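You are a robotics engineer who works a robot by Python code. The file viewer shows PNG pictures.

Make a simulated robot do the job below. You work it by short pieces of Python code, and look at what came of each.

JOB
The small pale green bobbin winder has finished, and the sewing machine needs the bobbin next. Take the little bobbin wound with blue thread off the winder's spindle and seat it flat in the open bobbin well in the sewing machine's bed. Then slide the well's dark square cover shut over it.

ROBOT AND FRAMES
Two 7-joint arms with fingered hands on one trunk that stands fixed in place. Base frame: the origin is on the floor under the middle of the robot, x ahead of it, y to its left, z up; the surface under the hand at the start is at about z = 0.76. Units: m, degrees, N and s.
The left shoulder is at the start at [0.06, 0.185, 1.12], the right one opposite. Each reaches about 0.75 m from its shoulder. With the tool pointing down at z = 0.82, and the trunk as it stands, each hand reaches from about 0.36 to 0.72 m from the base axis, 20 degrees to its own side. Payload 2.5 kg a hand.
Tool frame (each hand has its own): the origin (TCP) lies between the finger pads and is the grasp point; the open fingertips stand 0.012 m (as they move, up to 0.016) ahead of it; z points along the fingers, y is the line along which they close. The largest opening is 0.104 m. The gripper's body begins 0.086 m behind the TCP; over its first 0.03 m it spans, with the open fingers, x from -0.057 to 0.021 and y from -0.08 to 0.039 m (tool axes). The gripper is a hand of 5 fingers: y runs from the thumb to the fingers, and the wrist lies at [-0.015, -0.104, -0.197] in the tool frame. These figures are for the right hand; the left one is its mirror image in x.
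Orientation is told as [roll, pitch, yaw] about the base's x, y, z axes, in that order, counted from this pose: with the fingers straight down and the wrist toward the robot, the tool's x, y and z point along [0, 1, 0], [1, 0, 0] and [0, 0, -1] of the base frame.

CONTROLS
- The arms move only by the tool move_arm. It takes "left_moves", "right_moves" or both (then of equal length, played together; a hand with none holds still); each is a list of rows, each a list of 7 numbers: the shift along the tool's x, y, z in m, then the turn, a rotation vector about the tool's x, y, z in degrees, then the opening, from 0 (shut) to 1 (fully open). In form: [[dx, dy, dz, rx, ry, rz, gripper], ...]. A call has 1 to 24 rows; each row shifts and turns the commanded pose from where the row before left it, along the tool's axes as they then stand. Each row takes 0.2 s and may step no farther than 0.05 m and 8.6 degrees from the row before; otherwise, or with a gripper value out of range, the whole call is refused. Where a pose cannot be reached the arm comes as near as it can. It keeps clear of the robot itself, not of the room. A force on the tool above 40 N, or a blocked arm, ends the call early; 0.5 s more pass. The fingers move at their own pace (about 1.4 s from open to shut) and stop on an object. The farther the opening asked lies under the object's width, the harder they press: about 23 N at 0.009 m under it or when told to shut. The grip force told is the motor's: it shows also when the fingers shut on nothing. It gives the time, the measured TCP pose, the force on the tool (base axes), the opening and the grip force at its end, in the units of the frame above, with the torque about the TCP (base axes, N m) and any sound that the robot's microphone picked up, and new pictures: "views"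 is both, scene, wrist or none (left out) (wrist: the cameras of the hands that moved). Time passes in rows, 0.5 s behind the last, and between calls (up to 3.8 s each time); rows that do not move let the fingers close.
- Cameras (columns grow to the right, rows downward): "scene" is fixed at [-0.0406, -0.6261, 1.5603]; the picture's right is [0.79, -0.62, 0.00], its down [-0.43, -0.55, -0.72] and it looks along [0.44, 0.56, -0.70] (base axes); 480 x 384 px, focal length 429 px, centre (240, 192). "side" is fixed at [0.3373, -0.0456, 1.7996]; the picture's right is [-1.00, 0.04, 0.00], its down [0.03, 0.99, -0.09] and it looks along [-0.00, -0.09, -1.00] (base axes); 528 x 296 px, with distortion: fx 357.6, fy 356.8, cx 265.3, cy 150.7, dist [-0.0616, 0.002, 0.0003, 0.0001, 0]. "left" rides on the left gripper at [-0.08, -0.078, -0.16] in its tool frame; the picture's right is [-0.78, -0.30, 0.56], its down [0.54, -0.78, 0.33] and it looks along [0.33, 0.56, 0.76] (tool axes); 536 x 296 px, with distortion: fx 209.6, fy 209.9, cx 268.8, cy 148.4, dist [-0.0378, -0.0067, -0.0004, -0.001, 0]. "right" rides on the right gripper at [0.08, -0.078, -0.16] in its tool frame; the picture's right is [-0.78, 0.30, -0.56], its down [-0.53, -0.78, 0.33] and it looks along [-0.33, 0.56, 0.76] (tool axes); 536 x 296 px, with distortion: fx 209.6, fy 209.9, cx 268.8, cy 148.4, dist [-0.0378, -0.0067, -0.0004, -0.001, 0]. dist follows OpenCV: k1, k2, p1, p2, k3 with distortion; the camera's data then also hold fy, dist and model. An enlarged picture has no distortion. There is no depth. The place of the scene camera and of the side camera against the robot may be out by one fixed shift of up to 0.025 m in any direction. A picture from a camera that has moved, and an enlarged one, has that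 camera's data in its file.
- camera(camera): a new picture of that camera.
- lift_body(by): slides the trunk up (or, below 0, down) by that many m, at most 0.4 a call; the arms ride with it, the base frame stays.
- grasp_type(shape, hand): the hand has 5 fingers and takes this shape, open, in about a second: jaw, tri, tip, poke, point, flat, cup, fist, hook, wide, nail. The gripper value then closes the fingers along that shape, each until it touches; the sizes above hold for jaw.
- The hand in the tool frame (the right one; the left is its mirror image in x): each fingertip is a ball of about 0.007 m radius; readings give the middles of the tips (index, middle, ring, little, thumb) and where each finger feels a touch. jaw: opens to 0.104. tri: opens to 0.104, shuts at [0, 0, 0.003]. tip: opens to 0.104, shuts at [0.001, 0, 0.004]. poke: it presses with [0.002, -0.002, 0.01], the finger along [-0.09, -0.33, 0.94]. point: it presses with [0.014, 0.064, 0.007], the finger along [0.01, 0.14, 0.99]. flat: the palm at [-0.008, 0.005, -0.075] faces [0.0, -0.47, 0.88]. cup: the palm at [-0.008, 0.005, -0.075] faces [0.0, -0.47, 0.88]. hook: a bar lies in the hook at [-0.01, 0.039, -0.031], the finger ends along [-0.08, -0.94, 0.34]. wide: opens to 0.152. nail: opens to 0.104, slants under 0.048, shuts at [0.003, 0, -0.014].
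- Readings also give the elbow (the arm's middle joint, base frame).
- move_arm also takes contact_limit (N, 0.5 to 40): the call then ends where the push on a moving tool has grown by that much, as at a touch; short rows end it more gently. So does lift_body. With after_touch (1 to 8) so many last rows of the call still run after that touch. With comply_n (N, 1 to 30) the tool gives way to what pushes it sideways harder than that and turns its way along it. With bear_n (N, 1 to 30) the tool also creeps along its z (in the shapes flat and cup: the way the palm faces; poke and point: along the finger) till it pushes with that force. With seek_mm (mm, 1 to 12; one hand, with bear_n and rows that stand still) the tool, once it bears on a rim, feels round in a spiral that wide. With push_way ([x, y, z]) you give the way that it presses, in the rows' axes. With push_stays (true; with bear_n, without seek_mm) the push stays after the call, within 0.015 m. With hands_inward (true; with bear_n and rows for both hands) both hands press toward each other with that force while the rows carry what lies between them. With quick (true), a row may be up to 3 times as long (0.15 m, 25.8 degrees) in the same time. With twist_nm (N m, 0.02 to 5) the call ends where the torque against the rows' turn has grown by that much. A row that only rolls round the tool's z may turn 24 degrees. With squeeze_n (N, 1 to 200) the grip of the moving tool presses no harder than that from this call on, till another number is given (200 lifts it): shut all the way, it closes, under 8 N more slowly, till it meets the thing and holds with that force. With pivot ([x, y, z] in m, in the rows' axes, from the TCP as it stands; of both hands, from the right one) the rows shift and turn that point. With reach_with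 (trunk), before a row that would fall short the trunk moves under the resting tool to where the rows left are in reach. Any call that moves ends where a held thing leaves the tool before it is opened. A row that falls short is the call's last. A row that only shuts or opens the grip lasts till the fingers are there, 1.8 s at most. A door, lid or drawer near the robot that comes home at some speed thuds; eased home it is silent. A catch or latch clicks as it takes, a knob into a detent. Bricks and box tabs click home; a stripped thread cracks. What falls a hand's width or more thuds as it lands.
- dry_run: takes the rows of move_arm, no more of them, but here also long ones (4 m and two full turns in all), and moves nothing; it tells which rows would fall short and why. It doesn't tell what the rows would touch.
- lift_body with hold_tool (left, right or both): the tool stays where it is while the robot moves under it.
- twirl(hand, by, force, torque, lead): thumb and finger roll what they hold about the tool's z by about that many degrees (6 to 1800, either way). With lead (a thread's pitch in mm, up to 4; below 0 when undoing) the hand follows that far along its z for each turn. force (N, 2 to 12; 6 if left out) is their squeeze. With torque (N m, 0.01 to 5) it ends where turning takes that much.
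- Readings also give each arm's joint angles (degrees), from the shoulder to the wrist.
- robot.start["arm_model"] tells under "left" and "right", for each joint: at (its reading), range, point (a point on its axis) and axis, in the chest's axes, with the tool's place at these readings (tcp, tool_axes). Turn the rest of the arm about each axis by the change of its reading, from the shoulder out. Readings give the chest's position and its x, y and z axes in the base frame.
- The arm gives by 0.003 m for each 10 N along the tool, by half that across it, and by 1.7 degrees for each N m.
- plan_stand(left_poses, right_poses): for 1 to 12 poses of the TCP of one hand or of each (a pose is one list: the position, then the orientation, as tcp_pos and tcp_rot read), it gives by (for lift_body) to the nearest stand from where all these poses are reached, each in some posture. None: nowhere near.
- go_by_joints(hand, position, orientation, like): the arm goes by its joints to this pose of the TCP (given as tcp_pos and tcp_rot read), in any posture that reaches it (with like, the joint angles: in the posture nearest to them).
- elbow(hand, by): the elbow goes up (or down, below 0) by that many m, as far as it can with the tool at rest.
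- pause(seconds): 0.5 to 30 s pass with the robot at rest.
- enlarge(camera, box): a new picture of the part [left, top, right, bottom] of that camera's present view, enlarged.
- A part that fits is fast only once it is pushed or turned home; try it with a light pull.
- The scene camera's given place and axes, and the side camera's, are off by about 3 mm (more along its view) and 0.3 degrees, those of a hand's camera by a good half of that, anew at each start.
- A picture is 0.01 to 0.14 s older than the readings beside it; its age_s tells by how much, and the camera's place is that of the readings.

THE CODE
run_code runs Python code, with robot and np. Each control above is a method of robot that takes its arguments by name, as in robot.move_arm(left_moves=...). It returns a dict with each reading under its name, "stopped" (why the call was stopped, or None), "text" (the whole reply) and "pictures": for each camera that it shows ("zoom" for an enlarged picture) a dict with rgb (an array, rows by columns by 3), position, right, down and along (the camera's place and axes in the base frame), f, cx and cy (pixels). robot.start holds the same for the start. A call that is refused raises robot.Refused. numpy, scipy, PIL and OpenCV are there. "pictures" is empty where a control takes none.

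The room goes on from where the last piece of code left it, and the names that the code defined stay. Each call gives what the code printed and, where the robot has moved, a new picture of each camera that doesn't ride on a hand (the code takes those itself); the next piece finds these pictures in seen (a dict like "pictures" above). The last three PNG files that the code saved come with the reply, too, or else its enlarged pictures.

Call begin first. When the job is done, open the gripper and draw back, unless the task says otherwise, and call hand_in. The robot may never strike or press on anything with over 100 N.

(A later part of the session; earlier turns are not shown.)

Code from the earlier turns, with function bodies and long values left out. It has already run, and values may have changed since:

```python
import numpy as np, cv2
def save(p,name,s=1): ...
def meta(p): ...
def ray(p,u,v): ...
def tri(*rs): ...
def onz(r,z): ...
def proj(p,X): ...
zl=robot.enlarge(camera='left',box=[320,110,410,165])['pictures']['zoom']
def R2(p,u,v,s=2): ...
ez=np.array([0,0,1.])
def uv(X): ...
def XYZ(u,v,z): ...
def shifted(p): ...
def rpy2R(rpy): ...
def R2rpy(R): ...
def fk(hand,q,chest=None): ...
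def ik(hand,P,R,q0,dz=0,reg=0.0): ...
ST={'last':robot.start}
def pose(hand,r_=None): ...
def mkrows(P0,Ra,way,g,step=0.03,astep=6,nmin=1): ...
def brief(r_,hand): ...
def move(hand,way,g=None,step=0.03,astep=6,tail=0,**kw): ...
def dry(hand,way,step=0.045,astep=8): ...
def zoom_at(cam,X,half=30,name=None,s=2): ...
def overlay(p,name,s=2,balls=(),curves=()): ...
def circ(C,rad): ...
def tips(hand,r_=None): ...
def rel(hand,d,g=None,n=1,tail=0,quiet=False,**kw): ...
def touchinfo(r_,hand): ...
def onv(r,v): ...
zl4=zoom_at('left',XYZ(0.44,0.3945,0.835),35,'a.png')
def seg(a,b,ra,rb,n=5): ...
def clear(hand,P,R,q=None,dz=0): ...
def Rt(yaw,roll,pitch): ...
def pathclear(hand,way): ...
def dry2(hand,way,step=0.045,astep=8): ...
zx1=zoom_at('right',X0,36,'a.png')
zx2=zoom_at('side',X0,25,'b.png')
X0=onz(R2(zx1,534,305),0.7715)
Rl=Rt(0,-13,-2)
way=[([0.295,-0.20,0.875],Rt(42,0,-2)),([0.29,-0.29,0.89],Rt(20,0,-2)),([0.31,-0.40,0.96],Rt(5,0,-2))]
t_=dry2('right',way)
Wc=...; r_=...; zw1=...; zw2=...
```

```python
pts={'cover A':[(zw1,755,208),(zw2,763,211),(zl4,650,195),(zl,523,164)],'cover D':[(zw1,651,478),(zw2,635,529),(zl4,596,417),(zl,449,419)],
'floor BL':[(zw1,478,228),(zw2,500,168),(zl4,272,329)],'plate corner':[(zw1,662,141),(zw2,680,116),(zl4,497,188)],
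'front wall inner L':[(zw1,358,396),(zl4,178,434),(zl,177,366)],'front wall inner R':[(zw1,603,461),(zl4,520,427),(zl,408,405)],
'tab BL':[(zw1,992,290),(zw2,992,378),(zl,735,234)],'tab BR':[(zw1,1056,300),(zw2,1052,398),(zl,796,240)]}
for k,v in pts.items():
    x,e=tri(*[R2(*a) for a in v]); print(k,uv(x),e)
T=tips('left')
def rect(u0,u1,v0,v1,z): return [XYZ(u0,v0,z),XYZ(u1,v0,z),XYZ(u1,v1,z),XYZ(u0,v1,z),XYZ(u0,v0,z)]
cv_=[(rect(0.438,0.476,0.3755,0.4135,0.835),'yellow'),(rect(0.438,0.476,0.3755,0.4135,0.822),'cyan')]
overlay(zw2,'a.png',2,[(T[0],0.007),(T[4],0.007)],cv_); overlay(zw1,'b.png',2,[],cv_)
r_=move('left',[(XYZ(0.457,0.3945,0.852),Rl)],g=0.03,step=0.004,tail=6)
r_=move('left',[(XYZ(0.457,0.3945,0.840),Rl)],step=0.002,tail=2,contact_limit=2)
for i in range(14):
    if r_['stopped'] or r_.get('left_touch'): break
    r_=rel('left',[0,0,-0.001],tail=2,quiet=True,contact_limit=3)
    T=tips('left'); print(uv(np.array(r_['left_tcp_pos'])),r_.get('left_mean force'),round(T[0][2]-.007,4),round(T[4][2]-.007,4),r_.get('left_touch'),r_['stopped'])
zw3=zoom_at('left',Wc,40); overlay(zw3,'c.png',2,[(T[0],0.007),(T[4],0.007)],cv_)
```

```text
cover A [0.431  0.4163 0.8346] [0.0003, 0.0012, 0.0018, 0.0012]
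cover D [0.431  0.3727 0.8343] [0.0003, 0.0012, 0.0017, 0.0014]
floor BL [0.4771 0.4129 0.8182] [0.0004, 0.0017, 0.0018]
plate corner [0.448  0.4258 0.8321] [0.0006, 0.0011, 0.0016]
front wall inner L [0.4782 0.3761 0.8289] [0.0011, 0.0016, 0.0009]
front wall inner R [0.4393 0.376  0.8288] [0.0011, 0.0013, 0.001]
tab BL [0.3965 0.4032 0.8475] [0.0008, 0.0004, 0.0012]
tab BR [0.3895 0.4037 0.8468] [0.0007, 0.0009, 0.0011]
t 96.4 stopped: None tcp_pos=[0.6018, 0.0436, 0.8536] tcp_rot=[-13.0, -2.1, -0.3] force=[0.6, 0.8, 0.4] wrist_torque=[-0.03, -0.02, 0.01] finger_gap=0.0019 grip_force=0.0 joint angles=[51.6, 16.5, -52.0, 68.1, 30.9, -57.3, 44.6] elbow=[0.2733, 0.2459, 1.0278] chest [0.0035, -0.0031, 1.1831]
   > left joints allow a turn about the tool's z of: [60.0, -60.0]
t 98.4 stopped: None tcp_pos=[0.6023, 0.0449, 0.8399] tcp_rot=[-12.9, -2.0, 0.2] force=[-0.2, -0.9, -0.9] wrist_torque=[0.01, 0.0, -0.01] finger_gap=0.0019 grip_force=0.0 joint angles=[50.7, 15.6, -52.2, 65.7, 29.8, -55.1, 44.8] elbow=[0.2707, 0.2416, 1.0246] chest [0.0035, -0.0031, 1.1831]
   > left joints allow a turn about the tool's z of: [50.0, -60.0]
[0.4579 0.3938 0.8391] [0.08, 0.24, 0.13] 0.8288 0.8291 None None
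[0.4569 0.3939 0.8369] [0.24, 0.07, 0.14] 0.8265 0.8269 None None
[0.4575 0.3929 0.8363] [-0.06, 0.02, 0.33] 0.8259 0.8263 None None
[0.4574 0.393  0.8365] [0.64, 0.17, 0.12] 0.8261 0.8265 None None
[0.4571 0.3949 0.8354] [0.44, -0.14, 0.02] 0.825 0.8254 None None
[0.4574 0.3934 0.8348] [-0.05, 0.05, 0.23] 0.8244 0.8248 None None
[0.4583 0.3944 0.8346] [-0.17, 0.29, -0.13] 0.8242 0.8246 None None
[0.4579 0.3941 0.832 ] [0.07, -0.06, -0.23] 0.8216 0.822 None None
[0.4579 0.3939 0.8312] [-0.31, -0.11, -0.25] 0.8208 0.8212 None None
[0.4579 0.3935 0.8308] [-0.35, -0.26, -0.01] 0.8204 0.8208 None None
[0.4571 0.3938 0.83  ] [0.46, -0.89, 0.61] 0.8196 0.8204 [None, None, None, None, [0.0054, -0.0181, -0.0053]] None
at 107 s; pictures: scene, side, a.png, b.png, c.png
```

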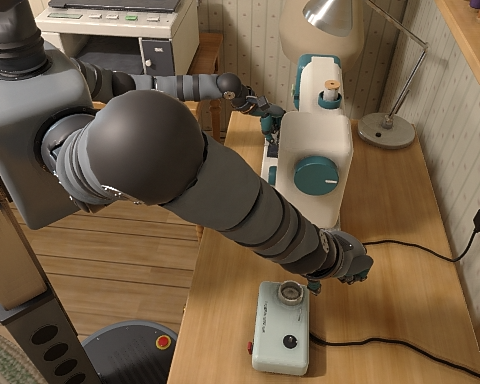

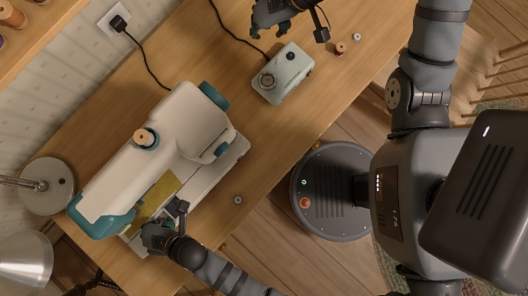

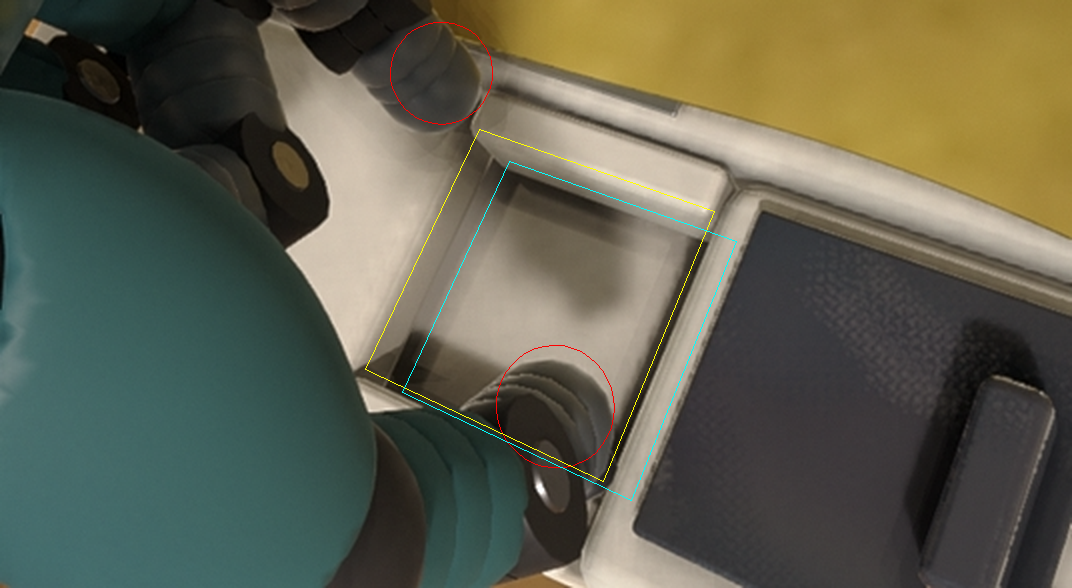

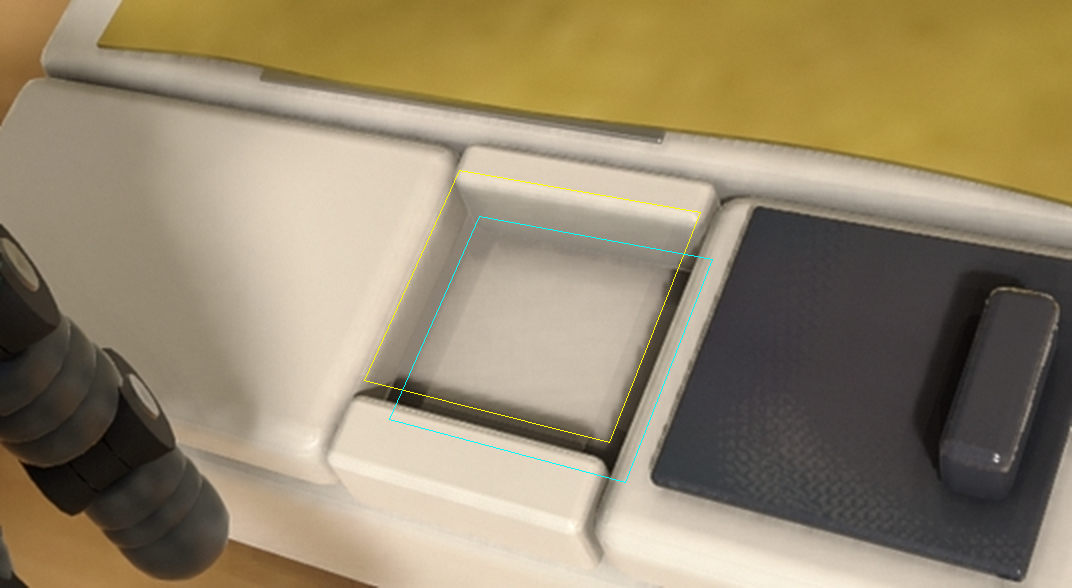

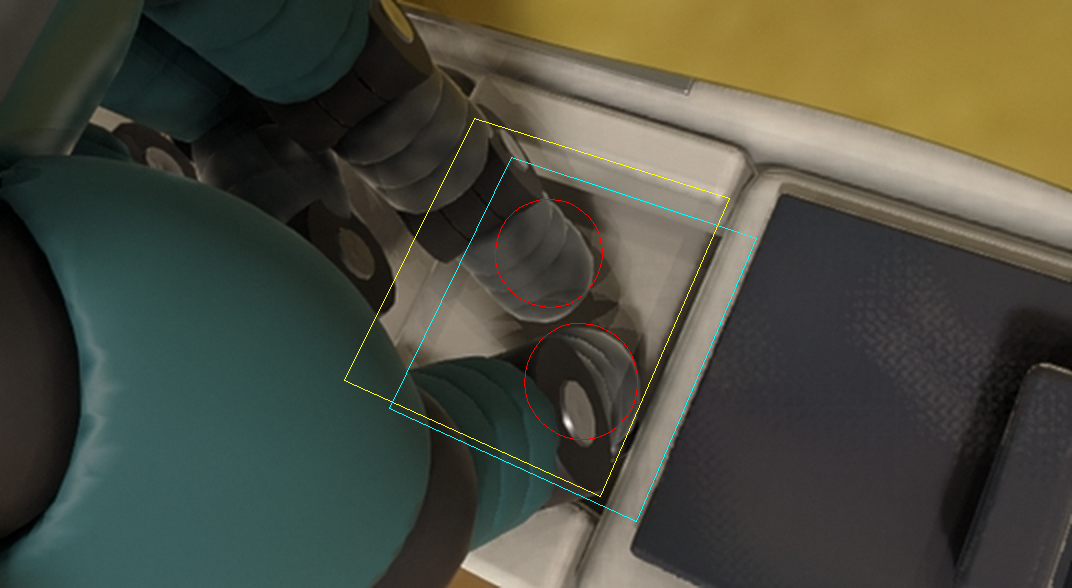

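```python
P,R=pose('left'); print(uv(P+R@np.array(ST['last']['left_touch'][4])))
r_=rel('left',[0,0,0.028],n=6)
r_=move('left',[(XYZ(0.44,0.30,0.865),Rl),([X0[0],X0[1]+0.001,0.84],Rl)],g=0.32,step=0.02,tail=1)
r_=move('left',[([X0[0],X0[1]+0.001,0.79],Rl)],step=0.008,tail=3,contact_limit=4)
T=tips('left'); X0[2]=0.7718
z=zoom_at('left',X0,36); overlay(z,'a.png',2,[(T[0],0.007),(T[4],0.007)],[(circ(X0,0.01025),'yellow')])
```

```text
[0.4487 0.3764 0.8333]
t 108.7 stopped: None tcp_pos=[0.6024, 0.0463, 0.8559] tcp_rot=[-12.9, -2.0, 0.3] force=[0.4, -0.4, -0.1] wrist_torque=[0.01, -0.02, 0.0] finger_gap=0.0025 grip_force=0.1 joint angles=[51.5, 16.3, -51.3, 68.3, 30.4, -58.1, 44.8] elbow=[0.2733, 0.2412, 1.0288] chest [0.0035, -0.0031, 1.1831]
   > left joints allow a turn about the tool's z of: [60.0, -60.0]
t 111.7 stopped: None tcp_pos=[0.4062, -0.003, 0.8431] tcp_rot=[-13.2, -2.1, -0.1] force=[-0.2, -0.5, -0.1] wrist_torque=[0.02, -0.03, 0.01] finger_gap=0.0304 grip_force=0.0 joint angles=[27.9, 24.7, -58.1, 117.5, 7.5, -81.0, 69.0] elbow=[0.1892, 0.2807, 0.9614] chest [0.0016, -0.0025, 1.1826]
   > left joints allow a turn about the tool's z of: [230.0, -50.0]
t 114.6 stopped: None tcp_pos=[0.4101, 0.0023, 0.7903] tcp_rot=[-13.3, -1.9, 0.0] force=[0.0, -0.9, 0.6] wrist_torque=[-0.03, 0.02, 0.0] finger_gap=0.0304 grip_force=0.0 joint angles=[24.3, 25.7, -60.8, 109.2, 3.2, -70.0, 70.9] elbow=[0.1708, 0.2837, 0.9565] chest [0.0017, -0.0022, 1.1829]
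   > left joints allow a turn about the tool's z of: [60.0, -70.0]
at 115 s; pictures: scene, side, a.png
```

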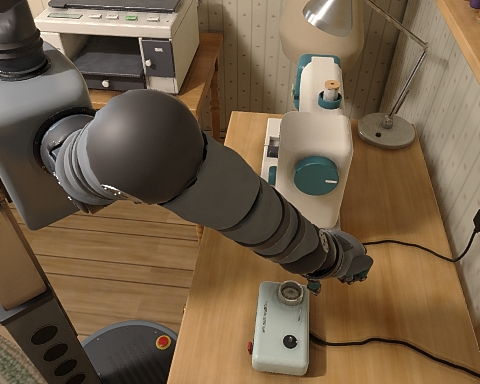

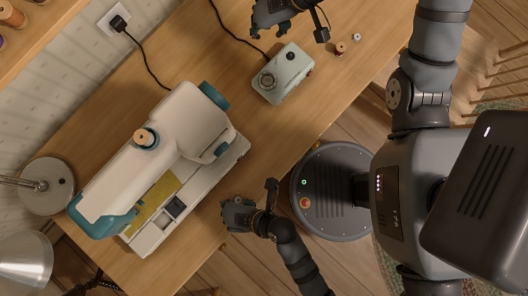

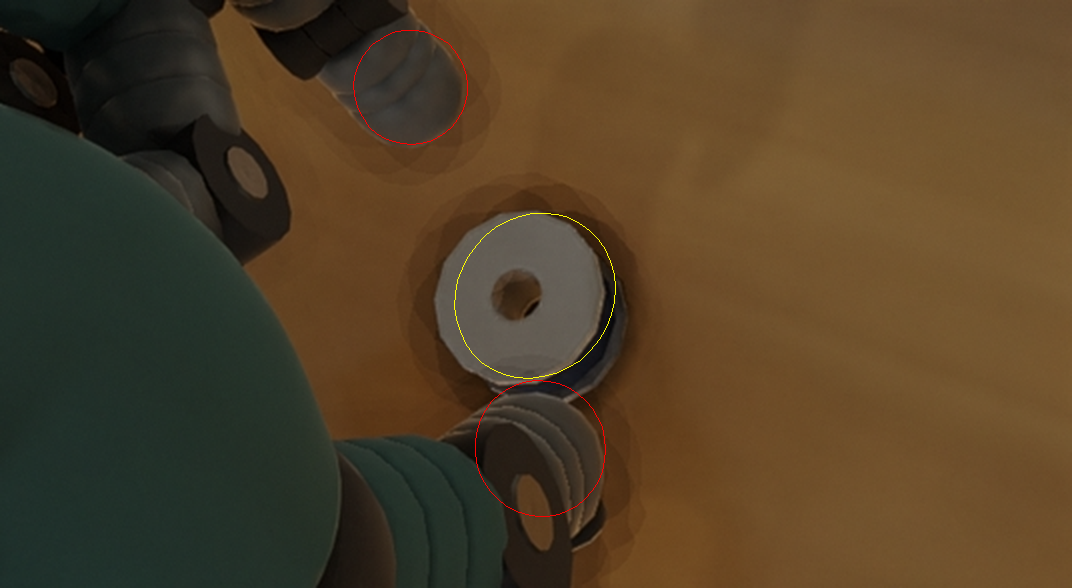

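```python
X1=onz(R2(z,518+3,296-7),0.7718); print(X1, ST['last']['left_fingertips'])
tgt=np.array([X1[0],X1[1]+0.0008,0.7722])
r_=move('left',[(tgt+[0,0,0.008],Rl)],step=0.003,tail=3,contact_limit=3)
r_=move('left',[(tgt,Rl)],step=0.002,tail=3,contact_limit=2)
T=tips('left'); print(T[0],T[4])
z=zoom_at('left',X1,36); overlay(z,'a.png',2,[(T[0],0.007),(T[4],0.007)],[(circ(X1,0.01025),'yellow')])
zz=zoom_at('side',X1,25,'b.png')
```

```text
[0.4091 0.0002 0.7718] [[-0.0001, 0.0222, 0.0039], [0.0094, -0.0034, -0.047], [0.0248, -0.0073, -0.0564], [0.0357, -0.0081, -0.0619], [0.0, -0.0246, 0.004]]
t 116.2 stopped: None tcp_pos=[0.4088, 0.0016, 0.7801] tcp_rot=[-12.7, -1.7, -0.3] force=[-0.3, -0.5, 0.5] wrist_torque=[-0.03, 0.0, 0.01] finger_gap=0.0304 grip_force=0.0 joint angles=[23.8, 25.0, -61.3, 107.3, 2.1, -69.0, 70.9] elbow=[0.1687, 0.282, 0.952] chest [0.0017, -0.0022, 1.1829]
   > left joints allow a turn about the tool's z of: [60.0, -70.0]
t 117.6 stopped: stopped in row 4 (left hand): the force on the tool changed by as much as was asked; the commanded pose now lies on the row's line, as far along as the tool got tcp_pos=[0.4092, 0.001, 0.7722] tcp_rot=[-12.8, -2.0, 0.4] force=[0.4, 1.4, 0.8] wrist_torque=[0.01, 0.03, -0.02] finger_gap=0.0306 grip_force=0.1 joint angles=[23.0, 24.5, -61.4, 106.1, 0.8, -67.9, 71.6] elbow=[0.1662, 0.2802, 0.954] chest [0.0016, -0.0022, 1.1829]
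   > left_touch: [-, -, -, -, [0.0066, -0.0262, 0.012]]
   > left joints allow a turn about the tool's z of: [60.0, -70.0]
   > stopped in row 4 (left hand): the force on the tool changed by as much as was asked; the commanded pose now lies on the row's line, as far along as the tool got
[0.4315 0.0002 0.7692] [ 0.3848 -0.0001  0.7674]
at 118 s; pictures: scene, side, a.png, b.png
```

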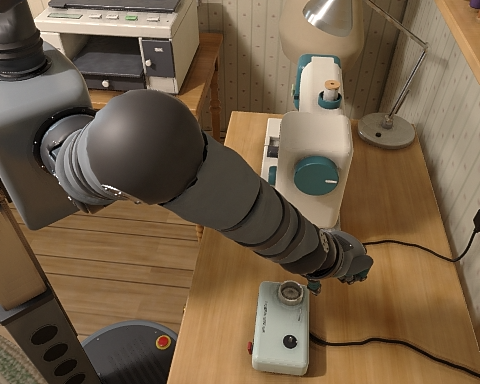

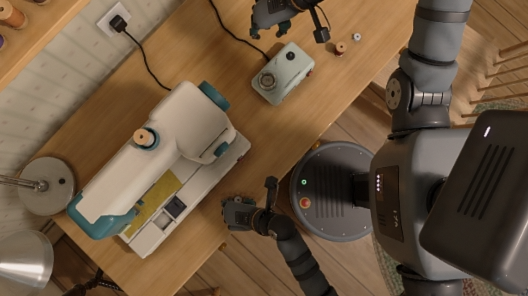

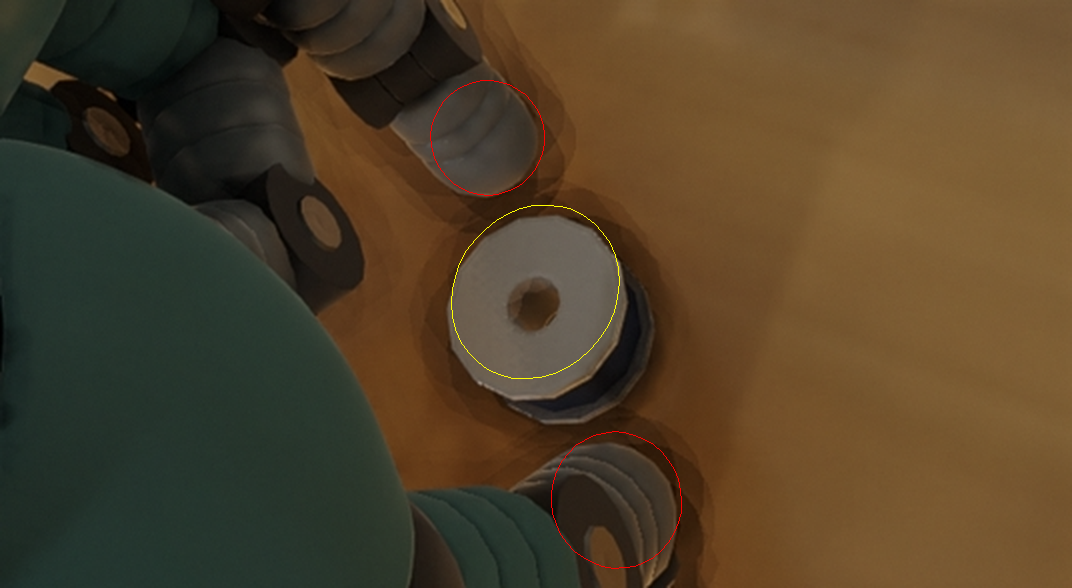

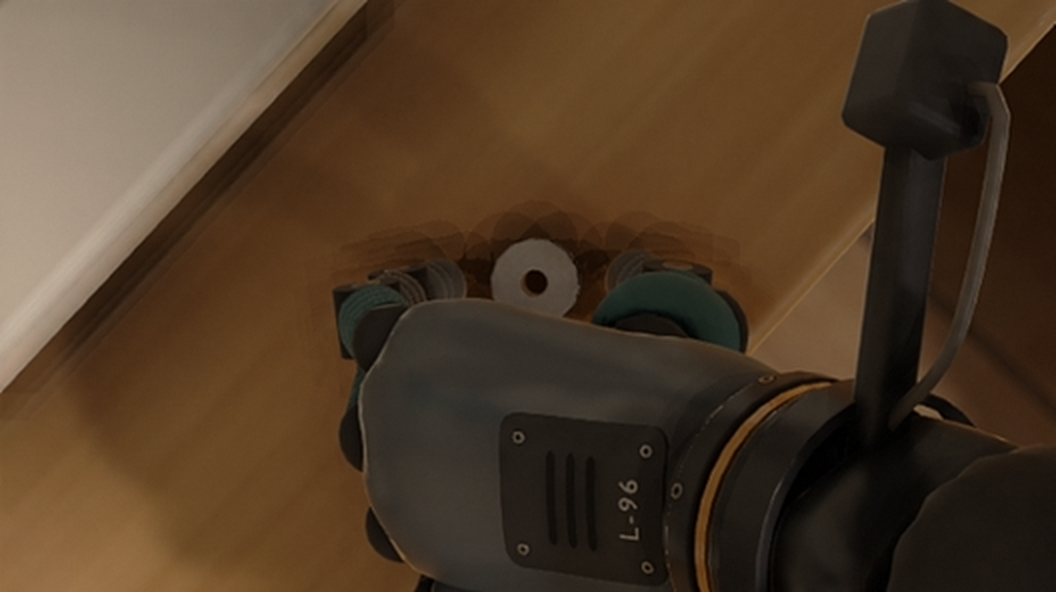

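```python
r_=rel('left',[0,0,0.0007],tail=2)
r_=move('left',[],g=0.0,tail=8,squeeze_n=6); print(r_['left_fingertips'],r_.get('left_mean force'))
zg=pose('left')[0][2]
z=zoom_at('left',X1,36,'a.png')
r_=rel('left',[0,0,0.02],n=8,tail=2)
zh=zoom_at('left',pose('left')[0],36,'b.png'); print(r_['left_fingertips'])
```

```text
t 118.3 stopped: None tcp_pos=[0.4084, 0.0, 0.7736] tcp_rot=[-12.7, -2.1, 0.2] force=[0.5, 0.2, -0.1] wrist_torque=[0.02, 0.0, 0.02] finger_gap=0.0316 grip_force=0.1 joint angles=[22.9, 24.7, -61.4, 106.5, 0.6, -68.0, 71.7] elbow=[0.1686, 0.2831, 0.9545] chest [0.0017, -0.0022, 1.1829]
   > left joints allow a turn about the tool's z of: [60.0, -70.0]
t 120.7 stopped: None tcp_pos=[0.4086, -0.0003, 0.7736] tcp_rot=[-12.8, -2.1, 0.3] force=[0.2, -0.2, -0.4] wrist_torque=[0.02, -0.01, -0.03] finger_gap=0.0119 grip_force=5.8 joint angles=[22.9, 24.6, -61.4, 106.4, 0.6, -68.0, 71.7] elbow=[0.1686, 0.2831, 0.9545] chest [0.0017, -0.0022, 1.1829]
   > left_touch: [[-0.0005, 0.0086, 0.0041], -, -, -, [-0.0009, -0.0132, 0.0043]]
   > left joints allow a turn about the tool's z of: [60.0, -70.0]
[[0.0009, 0.0129, 0.0051], [0.0095, -0.003, -0.0578], [0.0245, -0.0059, -0.0661], [0.0362, -0.0058, -0.071], [-0.0004, -0.0175, 0.0029]] [0.04, -0.04, 0.15]
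t 122.8 stopped: None tcp_pos=[0.4079, -0.0011, 0.7942] tcp_rot=[-12.8, -2.1, 0.3] force=[0.2, 0.4, 0.6] wrist_torque=[-0.01, 0.03, -0.02] finger_gap=0.0119 grip_force=6.4 joint angles=[24.1, 24.6, -60.4, 109.7, 2.3, -71.9, 70.6] elbow=[0.1723, 0.2809, 0.9597] chest [0.0017, -0.0022, 1.1829]
   > left_touch: [[0.0, 0.0079, 0.0043], -, -, -, [-0.0009, -0.0131, 0.0042]]
   > left joints allow a turn about the tool's z of: [60.0, -70.0]
[[0.0009, 0.0129, 0.0051], [0.009, -0.0024, -0.0586], [0.0246, -0.0043, -0.0662], [0.0365, -0.0052, -0.0713], [-0.0004, -0.0175, 0.0029]]
at 123 s; pictures: scene, side, a.png, b.png
```

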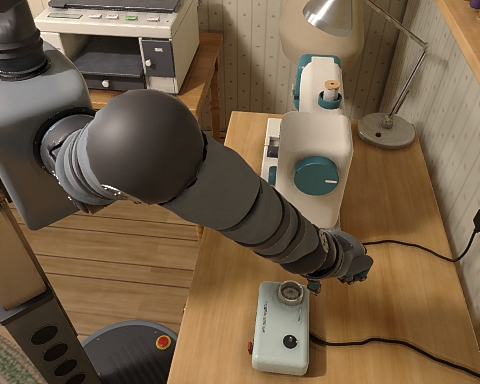

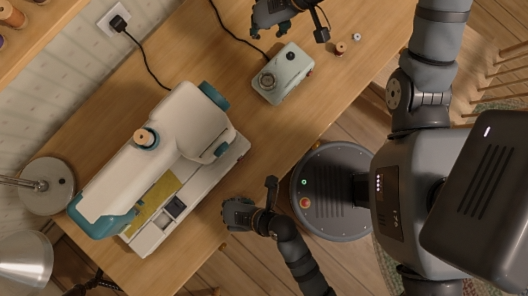

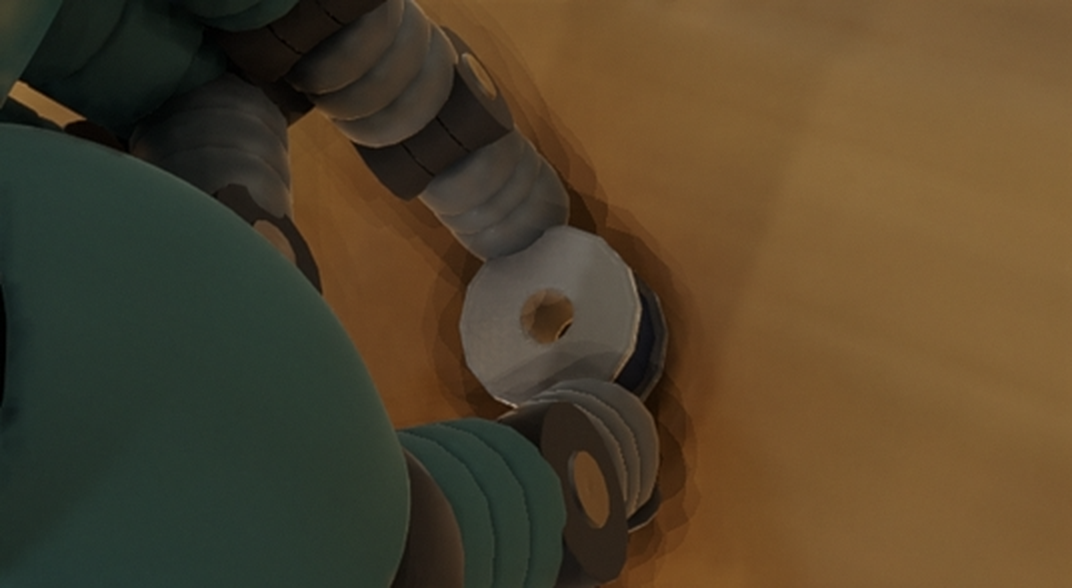

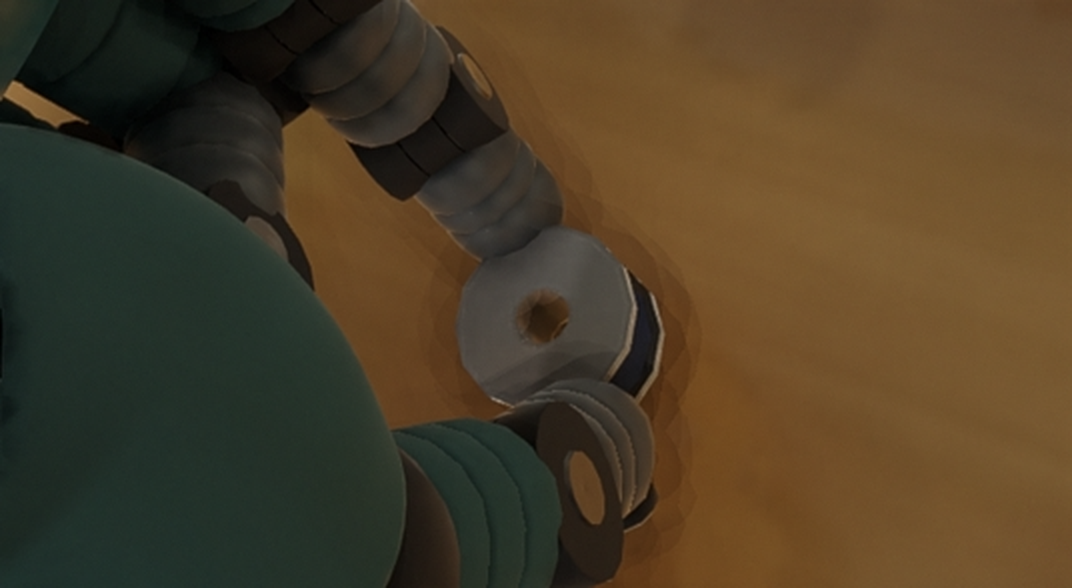

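```python
Wt=XYZ(0.4572,0.396,0.855)+np.array([0,0.0008,0])
r_=move('left',[([0.408,0.0,0.865],Rl),(XYZ(0.457,0.31,0.865),Rl)],step=0.015,tail=1)
if not r_['stopped']:
    r_=move('left',[(XYZ(0.457,0.35,0.857),Rl),(Wt,Rl)],step=0.005,tail=3,contact_limit=3)
print(uv(pose('left')[0]),uv(Wt))
cv_=[(rect(0.4385,0.4775,0.376,0.413,0.833),'yellow'),(rect(0.4385,0.4775,0.376,0.413,0.819),'cyan')]
z=zoom_at('left',Wc,40); overlay(z,'a.png',2,[],cv_)
zz=zoom_at('side',Wc,25,'b.png')
```

```text
t 126.7 stopped: None tcp_pos=[0.5429, 0.1044, 0.8637] tcp_rot=[-13.1, -1.8, -0.1] force=[0.4, 0.5, 0.4] wrist_torque=[-0.03, 0.0, 0.01] finger_gap=0.0119 grip_force=6.5 joint angles=[40.9, 31.8, -45.5, 92.2, 32.9, -64.1, 46.1] elbow=[0.2269, 0.3141, 1.0139] chest [0.0037, -0.002, 1.1835]
   > left_touch: [[-0.0001, 0.0079, 0.0041], -, -, -, [-0.0011, -0.0121, 0.0037]]
   > left joints allow a turn about the tool's z of: [90.0, -110.0]
t 131.2 stopped: None tcp_pos=[0.6024, 0.0454, 0.8563] tcp_rot=[-13.0, -2.4, -0.2] force=[1.1, -0.3, 0.1] wrist_torque=[0.02, -0.02, -0.01] finger_gap=0.0119 grip_force=6.2 joint angles=[51.1, 15.8, -50.0, 68.0, 30.0, -58.0, 43.4] elbow=[0.2746, 0.2444, 1.025] chest [0.0041, -0.0008, 1.183]
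   > left_touch: [[0.0002, 0.0084, 0.0049], -, -, -, [-0.0008, -0.012, 0.0041]]
   > left joints allow a turn about the tool's z of: [60.0, -60.0]
[0.4581 0.3939 0.8563] [0.4578 0.3954 0.855 ]
at 131 s; pictures: scene, side, a.png, b.png
```

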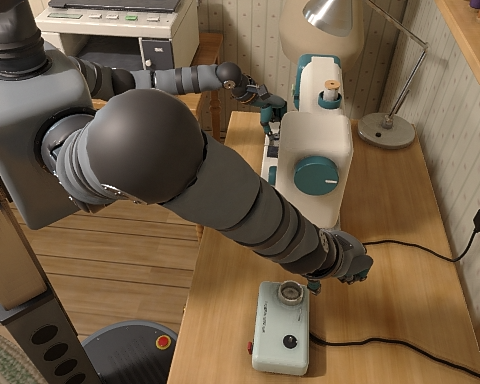

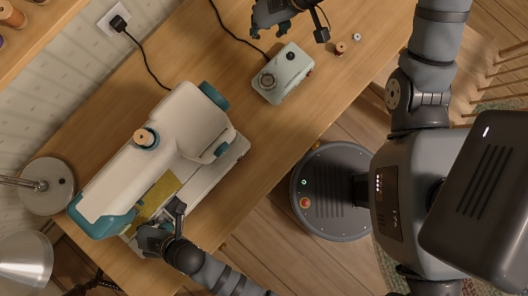

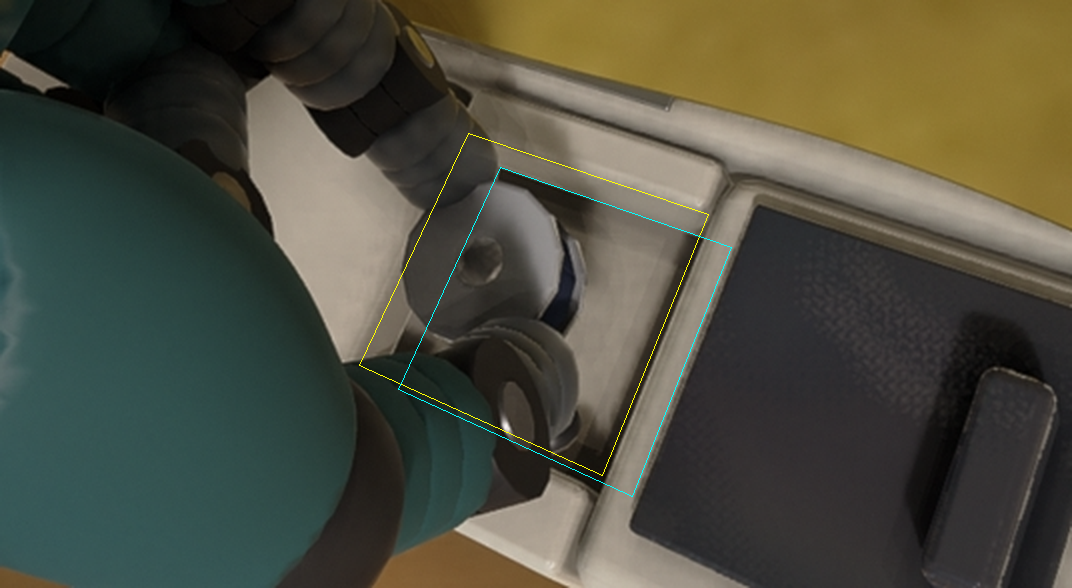

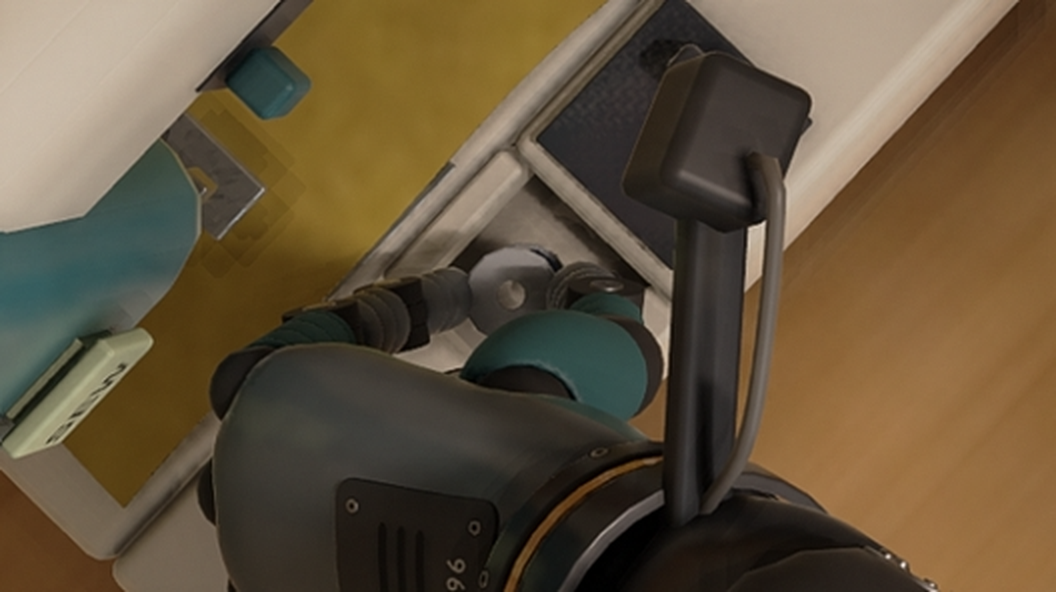

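```python
Wt=XYZ(0.4575,0.3962,0.843)
r_=move('left',[(Wt,Rl)],step=0.002,tail=3,contact_limit=2)
def tstr(r_): return [None if t is None else np.round(t,4).tolist() for t in (r_.get('left_touch') or [])][::4]
for i in range(12):
    if r_['stopped']: break
    P=pose('left')[0]; d=Wt-P; d[2]=0; d=np.clip(d*0.4,-0.0005,0.0005); d[2]=-0.001
    r_=rel('left',d,tail=3,quiet=True,contact_limit=2.5)
    mf=r_.get('left_mean force') or r_['left_force']
    print(uv(np.array(r_['left_tcp_pos'])),mf,tstr(r_),r_['stopped'])
    if np.linalg.norm(mf)>1.1 or r_['left_tcp_pos'][2]<0.8322: break
z=zoom_at('left',Wc,40); overlay(z,'a.png',2,[],cv_)
zz=zoom_at('side',Wc,25,'b.png')
```

```text
t 133.4 stopped: None tcp_pos=[0.6056, 0.0436, 0.8455] tcp_rot=[-13.1, -1.8, 0.4] force=[0.4, 0.0, 0.2] wrist_torque=[0.0, -0.01, -0.02] finger_gap=0.0119 grip_force=5.9 joint angles=[51.0, 14.2, -50.3, 64.4, 29.4, -56.0, 43.3] elbow=[0.2716, 0.236, 1.0234] chest [0.004, -0.0009, 1.183]
   > left_touch: [[0.0002, 0.0084, 0.0045], -, -, -, [-0.0005, -0.0126, 0.0044]]
   > left joints allow a turn about the tool's z of: [50.0, -60.0]
[0.4579 0.3995 0.8443] [0.23, 0.23, 2.72] [[-0.0002, 0.0089, 0.0035], [-0.0009, -0.0143, 0.0055]] None
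at 134 s; pictures: scene, side, a.png, b.png
```

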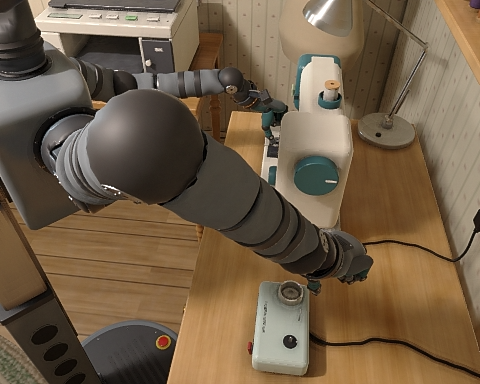

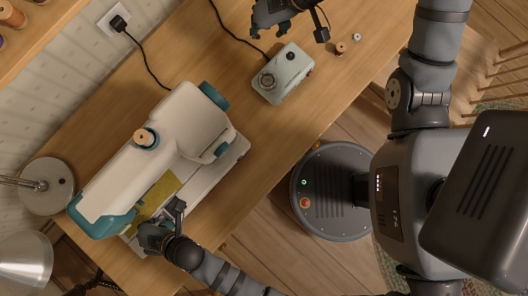

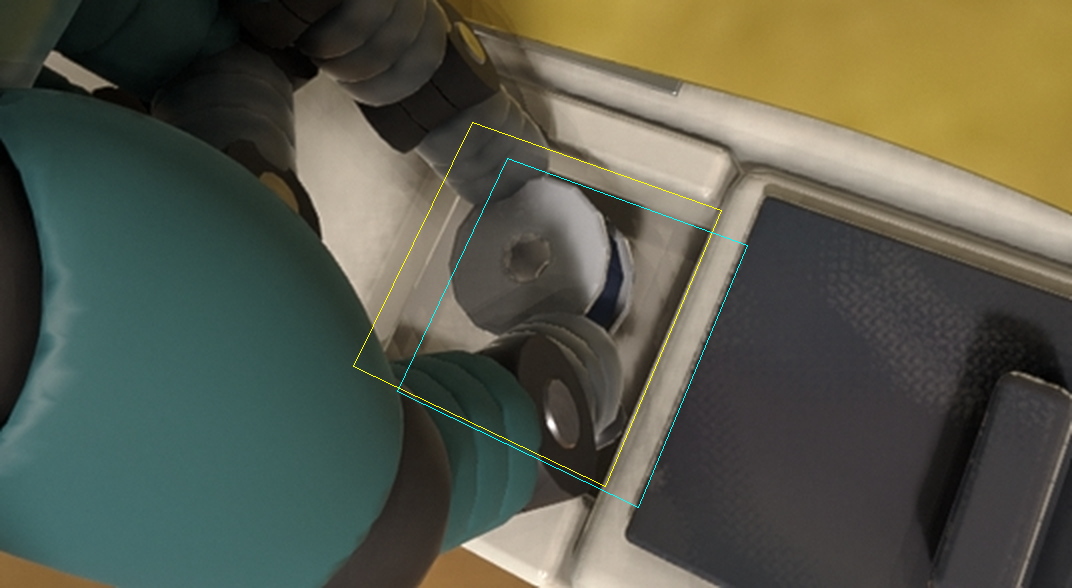

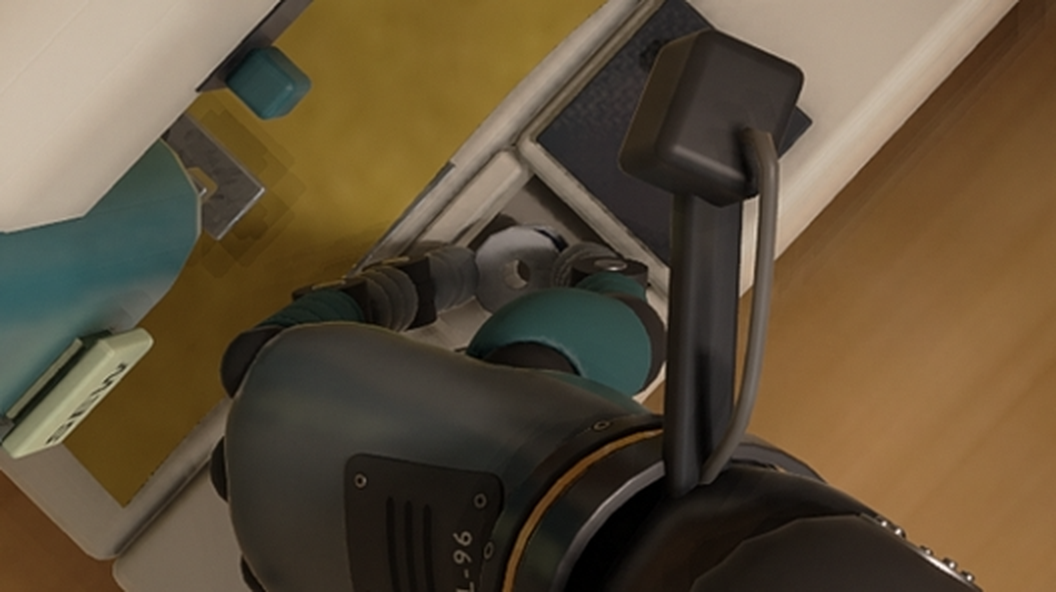

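```python
r_=rel('left',[0,0,0.0025],n=2,tail=2,quiet=True); print(uv(np.array(r_['left_tcp_pos'])),r_.get('left_mean force'))
Wt=XYZ(0.4605,0.3937,0.846)
for k in range(2):
    d=Wt-pose('left')[0]; d[2]=0
    r_=rel('left',d*(1 if k==0 else 0.6),n=3,tail=3,quiet=True,contact_limit=3); print(uv(np.array(r_['left_tcp_pos'])),r_.get('left_mean force'),r_['stopped'])
for i in range(14):
    if r_['stopped']: break
    P=pose('left')[0]; d=Wt-P; d[2]=0; d=np.clip(d*0.25,-0.0004,0.0004); d[2]=-0.001
    r_=rel('left',d,tail=3,quiet=True,contact_limit=2.5)
    mf=r_.get('left_mean force') or r_['left_force']
    print(uv(np.array(r_['left_tcp_pos'])),mf,tstr(r_),r_['stopped'])
    if np.linalg.norm(mf)>1.1 or r_['left_tcp_pos'][2]<0.8322: break
z=zoom_at('left',Wc,40); overlay(z,'a.png',2,[],cv_)
zz=zoom_at('side',Wc,25,'b.png')
```

```text
[0.4593 0.3979 0.8447] [0.19, -0.26, 0.1]
[0.4593 0.3929 0.8439] [0.25, 0.06, 0.2] None
[0.4594 0.3935 0.8444] [0.16, 0.23, -0.09] None
[0.4608 0.3951 0.8434] [0.33, 0.29, -0.08] [[-0.0008, 0.0078, 0.0047], [-0.0012, -0.0114, 0.0028]] None
[0.4605 0.3953 0.8432] [0.15, 0.01, -0.13] [[0.0004, 0.0078, 0.0048], [-0.0009, -0.0123, 0.0033]] None
[0.4611 0.3949 0.8419] [0.37, -0.33, 0.4] [[-0.0009, 0.0082, 0.0043], [0.0001, -0.0128, 0.0045]] None
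[0.4603 0.3936 0.8407] [0.81, -0.71, 1.25] [[-0.0017, 0.0092, 0.005], [-0.0006, -0.0131, 0.0041]] None
at 142 s; pictures: scene, side, a.png, b.png
```

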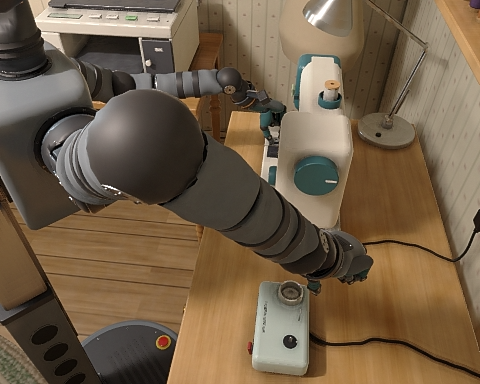

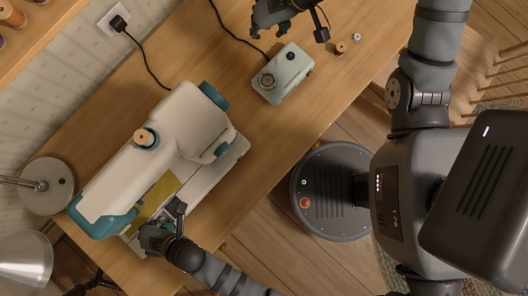

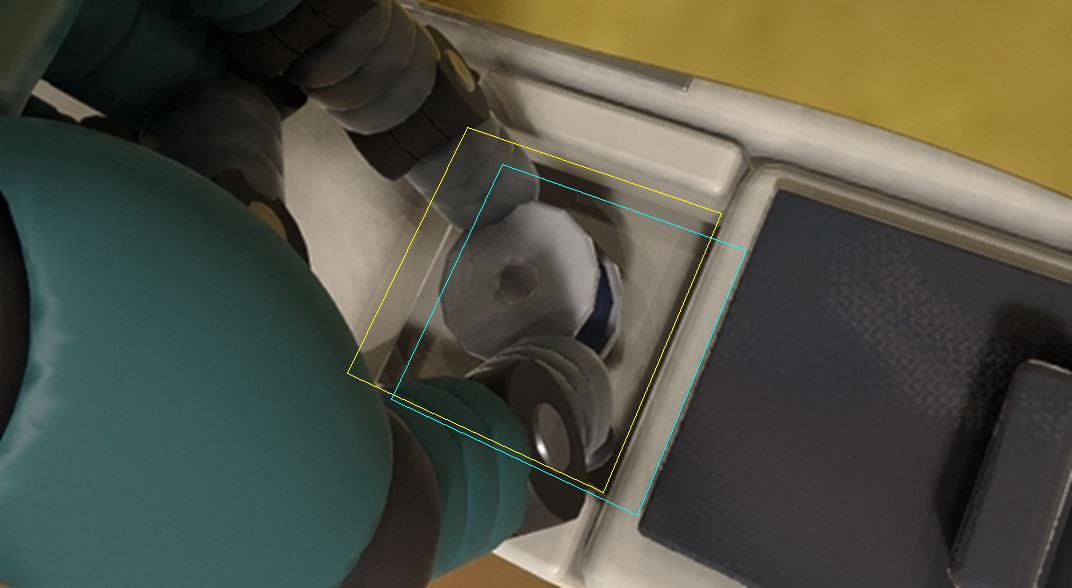

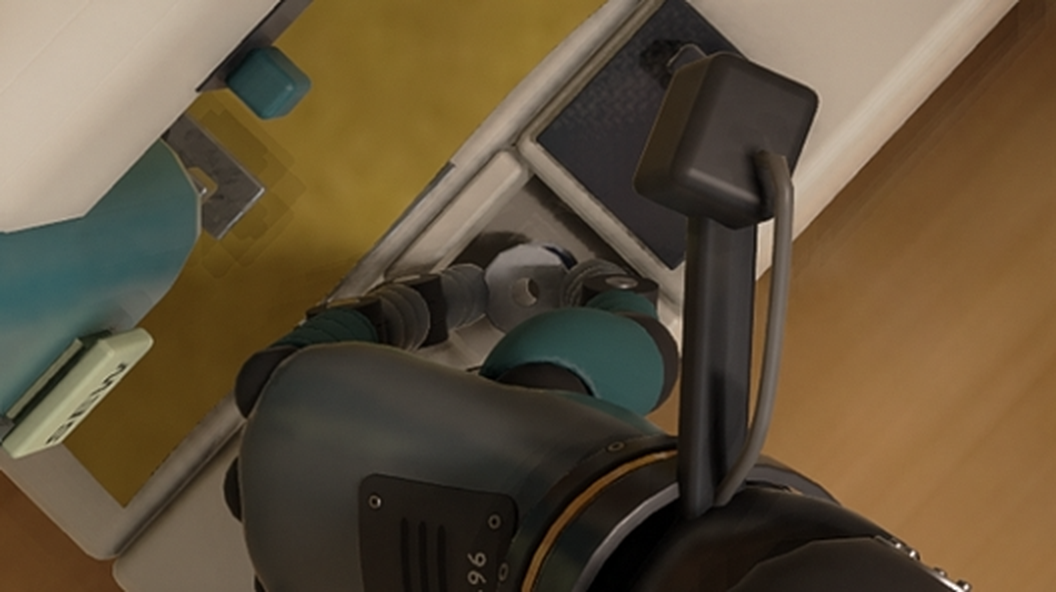

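```python
r_=rel('left',[0,0,0.0005],tail=1,quiet=True)
r_=move('left',[],g=0.21,tail=5); print(r_['left_fingertips'],r_.get('left_mean force'))
z=zoom_at('left',Wc,40,'a.png')
zz=zoom_at('side',Wc,25,'b.png')
```

```text
t 144.7 stopped: None tcp_pos=[0.6052, 0.0472, 0.8426] tcp_rot=[-13.1, -2.1, 0.5] force=[5.1, -0.8, 1.9] wrist_torque=[-0.04, -0.01, 0.02] finger_gap=0.0232 grip_force=0.1 joint angles=[50.2, 15.1, -49.9, 65.8, 29.2, -56.0, 43.4] elbow=[0.2724, 0.2393, 1.0235] chest [0.0047, -0.0017, 1.1824]
   > left_touch: [-, -, -, -, [0.0011, -0.0221, 0.0099]]
   > left joints allow a turn about the tool's z of: [50.0, -60.0]
[[0.0004, 0.0196, 0.006], [0.009, -0.0024, -0.0586], [0.0246, -0.0043, -0.0662], [0.0365, -0.0052, -0.0713], [-0.001, -0.0201, 0.0032]] [2.87, -0.61, 1.52]
at 145 s; pictures: scene, side, a.png, b.png
```

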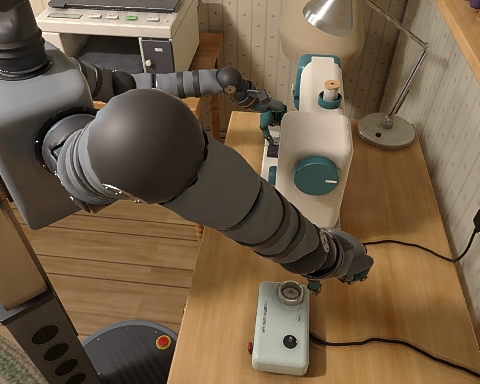

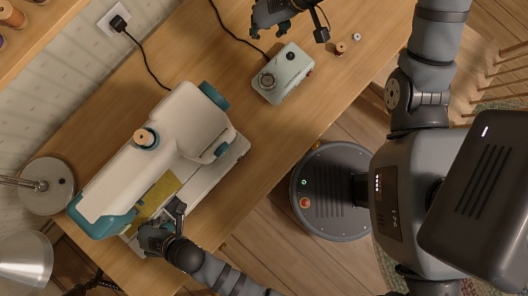

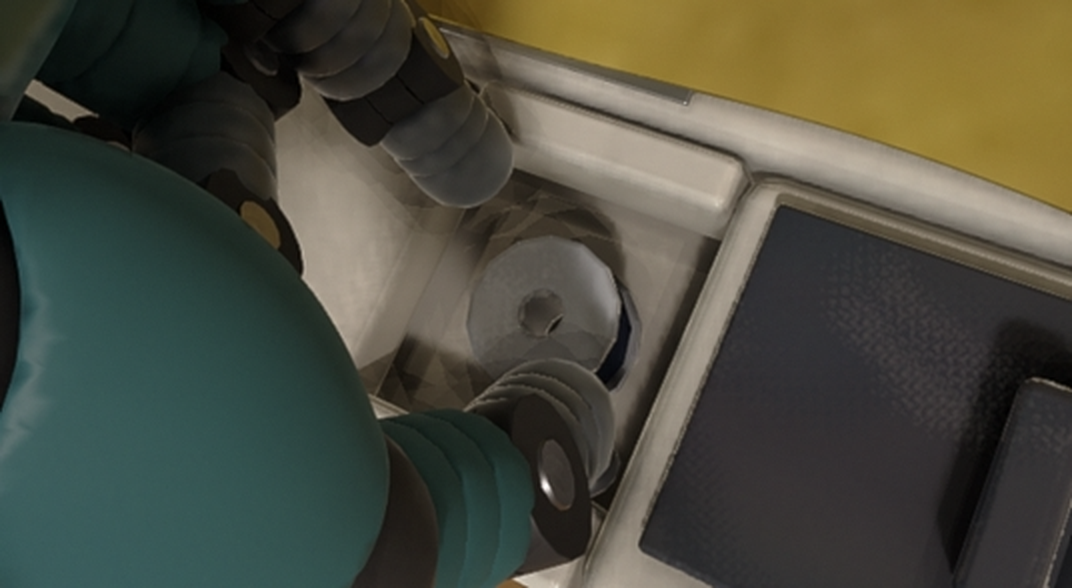

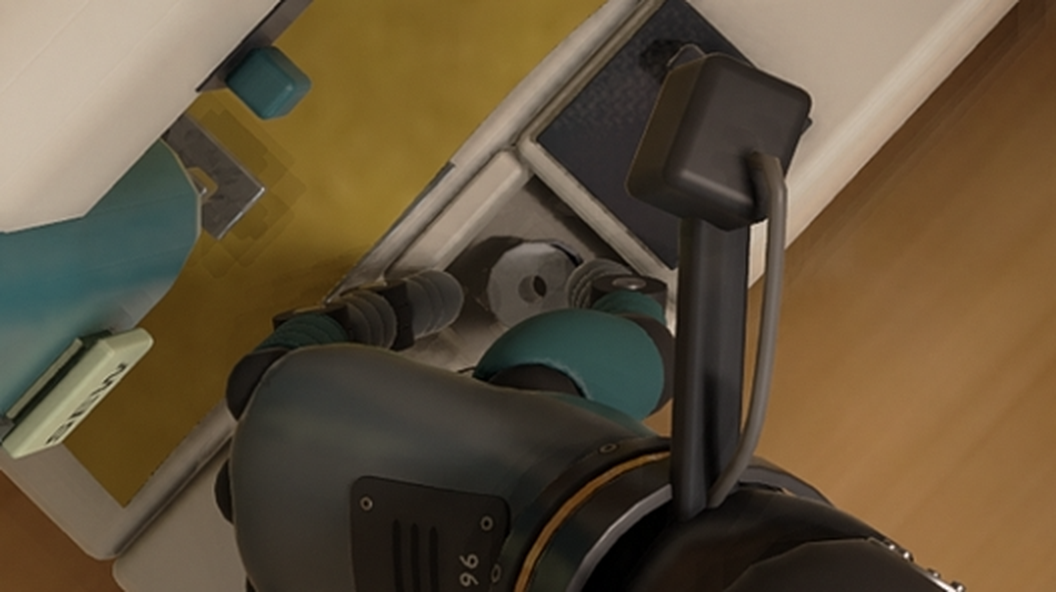

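```python
r_=rel('left',[0.001,0,0.018],n=6,tail=1)
zb1=zoom_at('left',Wc,30,'a.png')
r_=move('left',[(XYZ(0.46,0.31,0.875),Rl)],step=0.012,tail=2)
zb2=zoom_at('left',Wc-0.005*ez,26,'b.png')
zb3=zoom_at('side',Wc,14,'c.png')
```

```text
t 146.6 stopped: None tcp_pos=[0.6042, 0.0468, 0.8603] tcp_rot=[-13.0, -1.9, 0.3] force=[-0.3, -0.4, -0.4] wrist_torque=[0.01, 0.01, 0.01] finger_gap=0.0227 grip_force=0.1 joint angles=[51.5, 15.6, -49.3, 67.9, 30.1, -59.1, 43.4] elbow=[0.2747, 0.244, 1.0264] chest [0.0035, -0.0033, 1.1823]
   > left joints allow a turn about the tool's z of: [60.0, -60.0]
t 148.7 stopped: None tcp_pos=[0.5454, 0.1056, 0.8745] tcp_rot=[-12.9, -1.9, 0.0] force=[-0.5, 0.4, -0.3] wrist_torque=[0.01, 0.01, -0.01] finger_gap=0.0226 grip_force=0.0 joint angles=[42.9, 32.7, -46.5, 93.1, 34.0, -65.2, 47.0] elbow=[0.2297, 0.3179, 1.0163] chest [0.0027, -0.0018, 1.1824]
   > left joints allow a turn about the tool's z of: [90.0, -110.0]
at 149 s; pictures: scene, side, a.png, b.png, c.png
```

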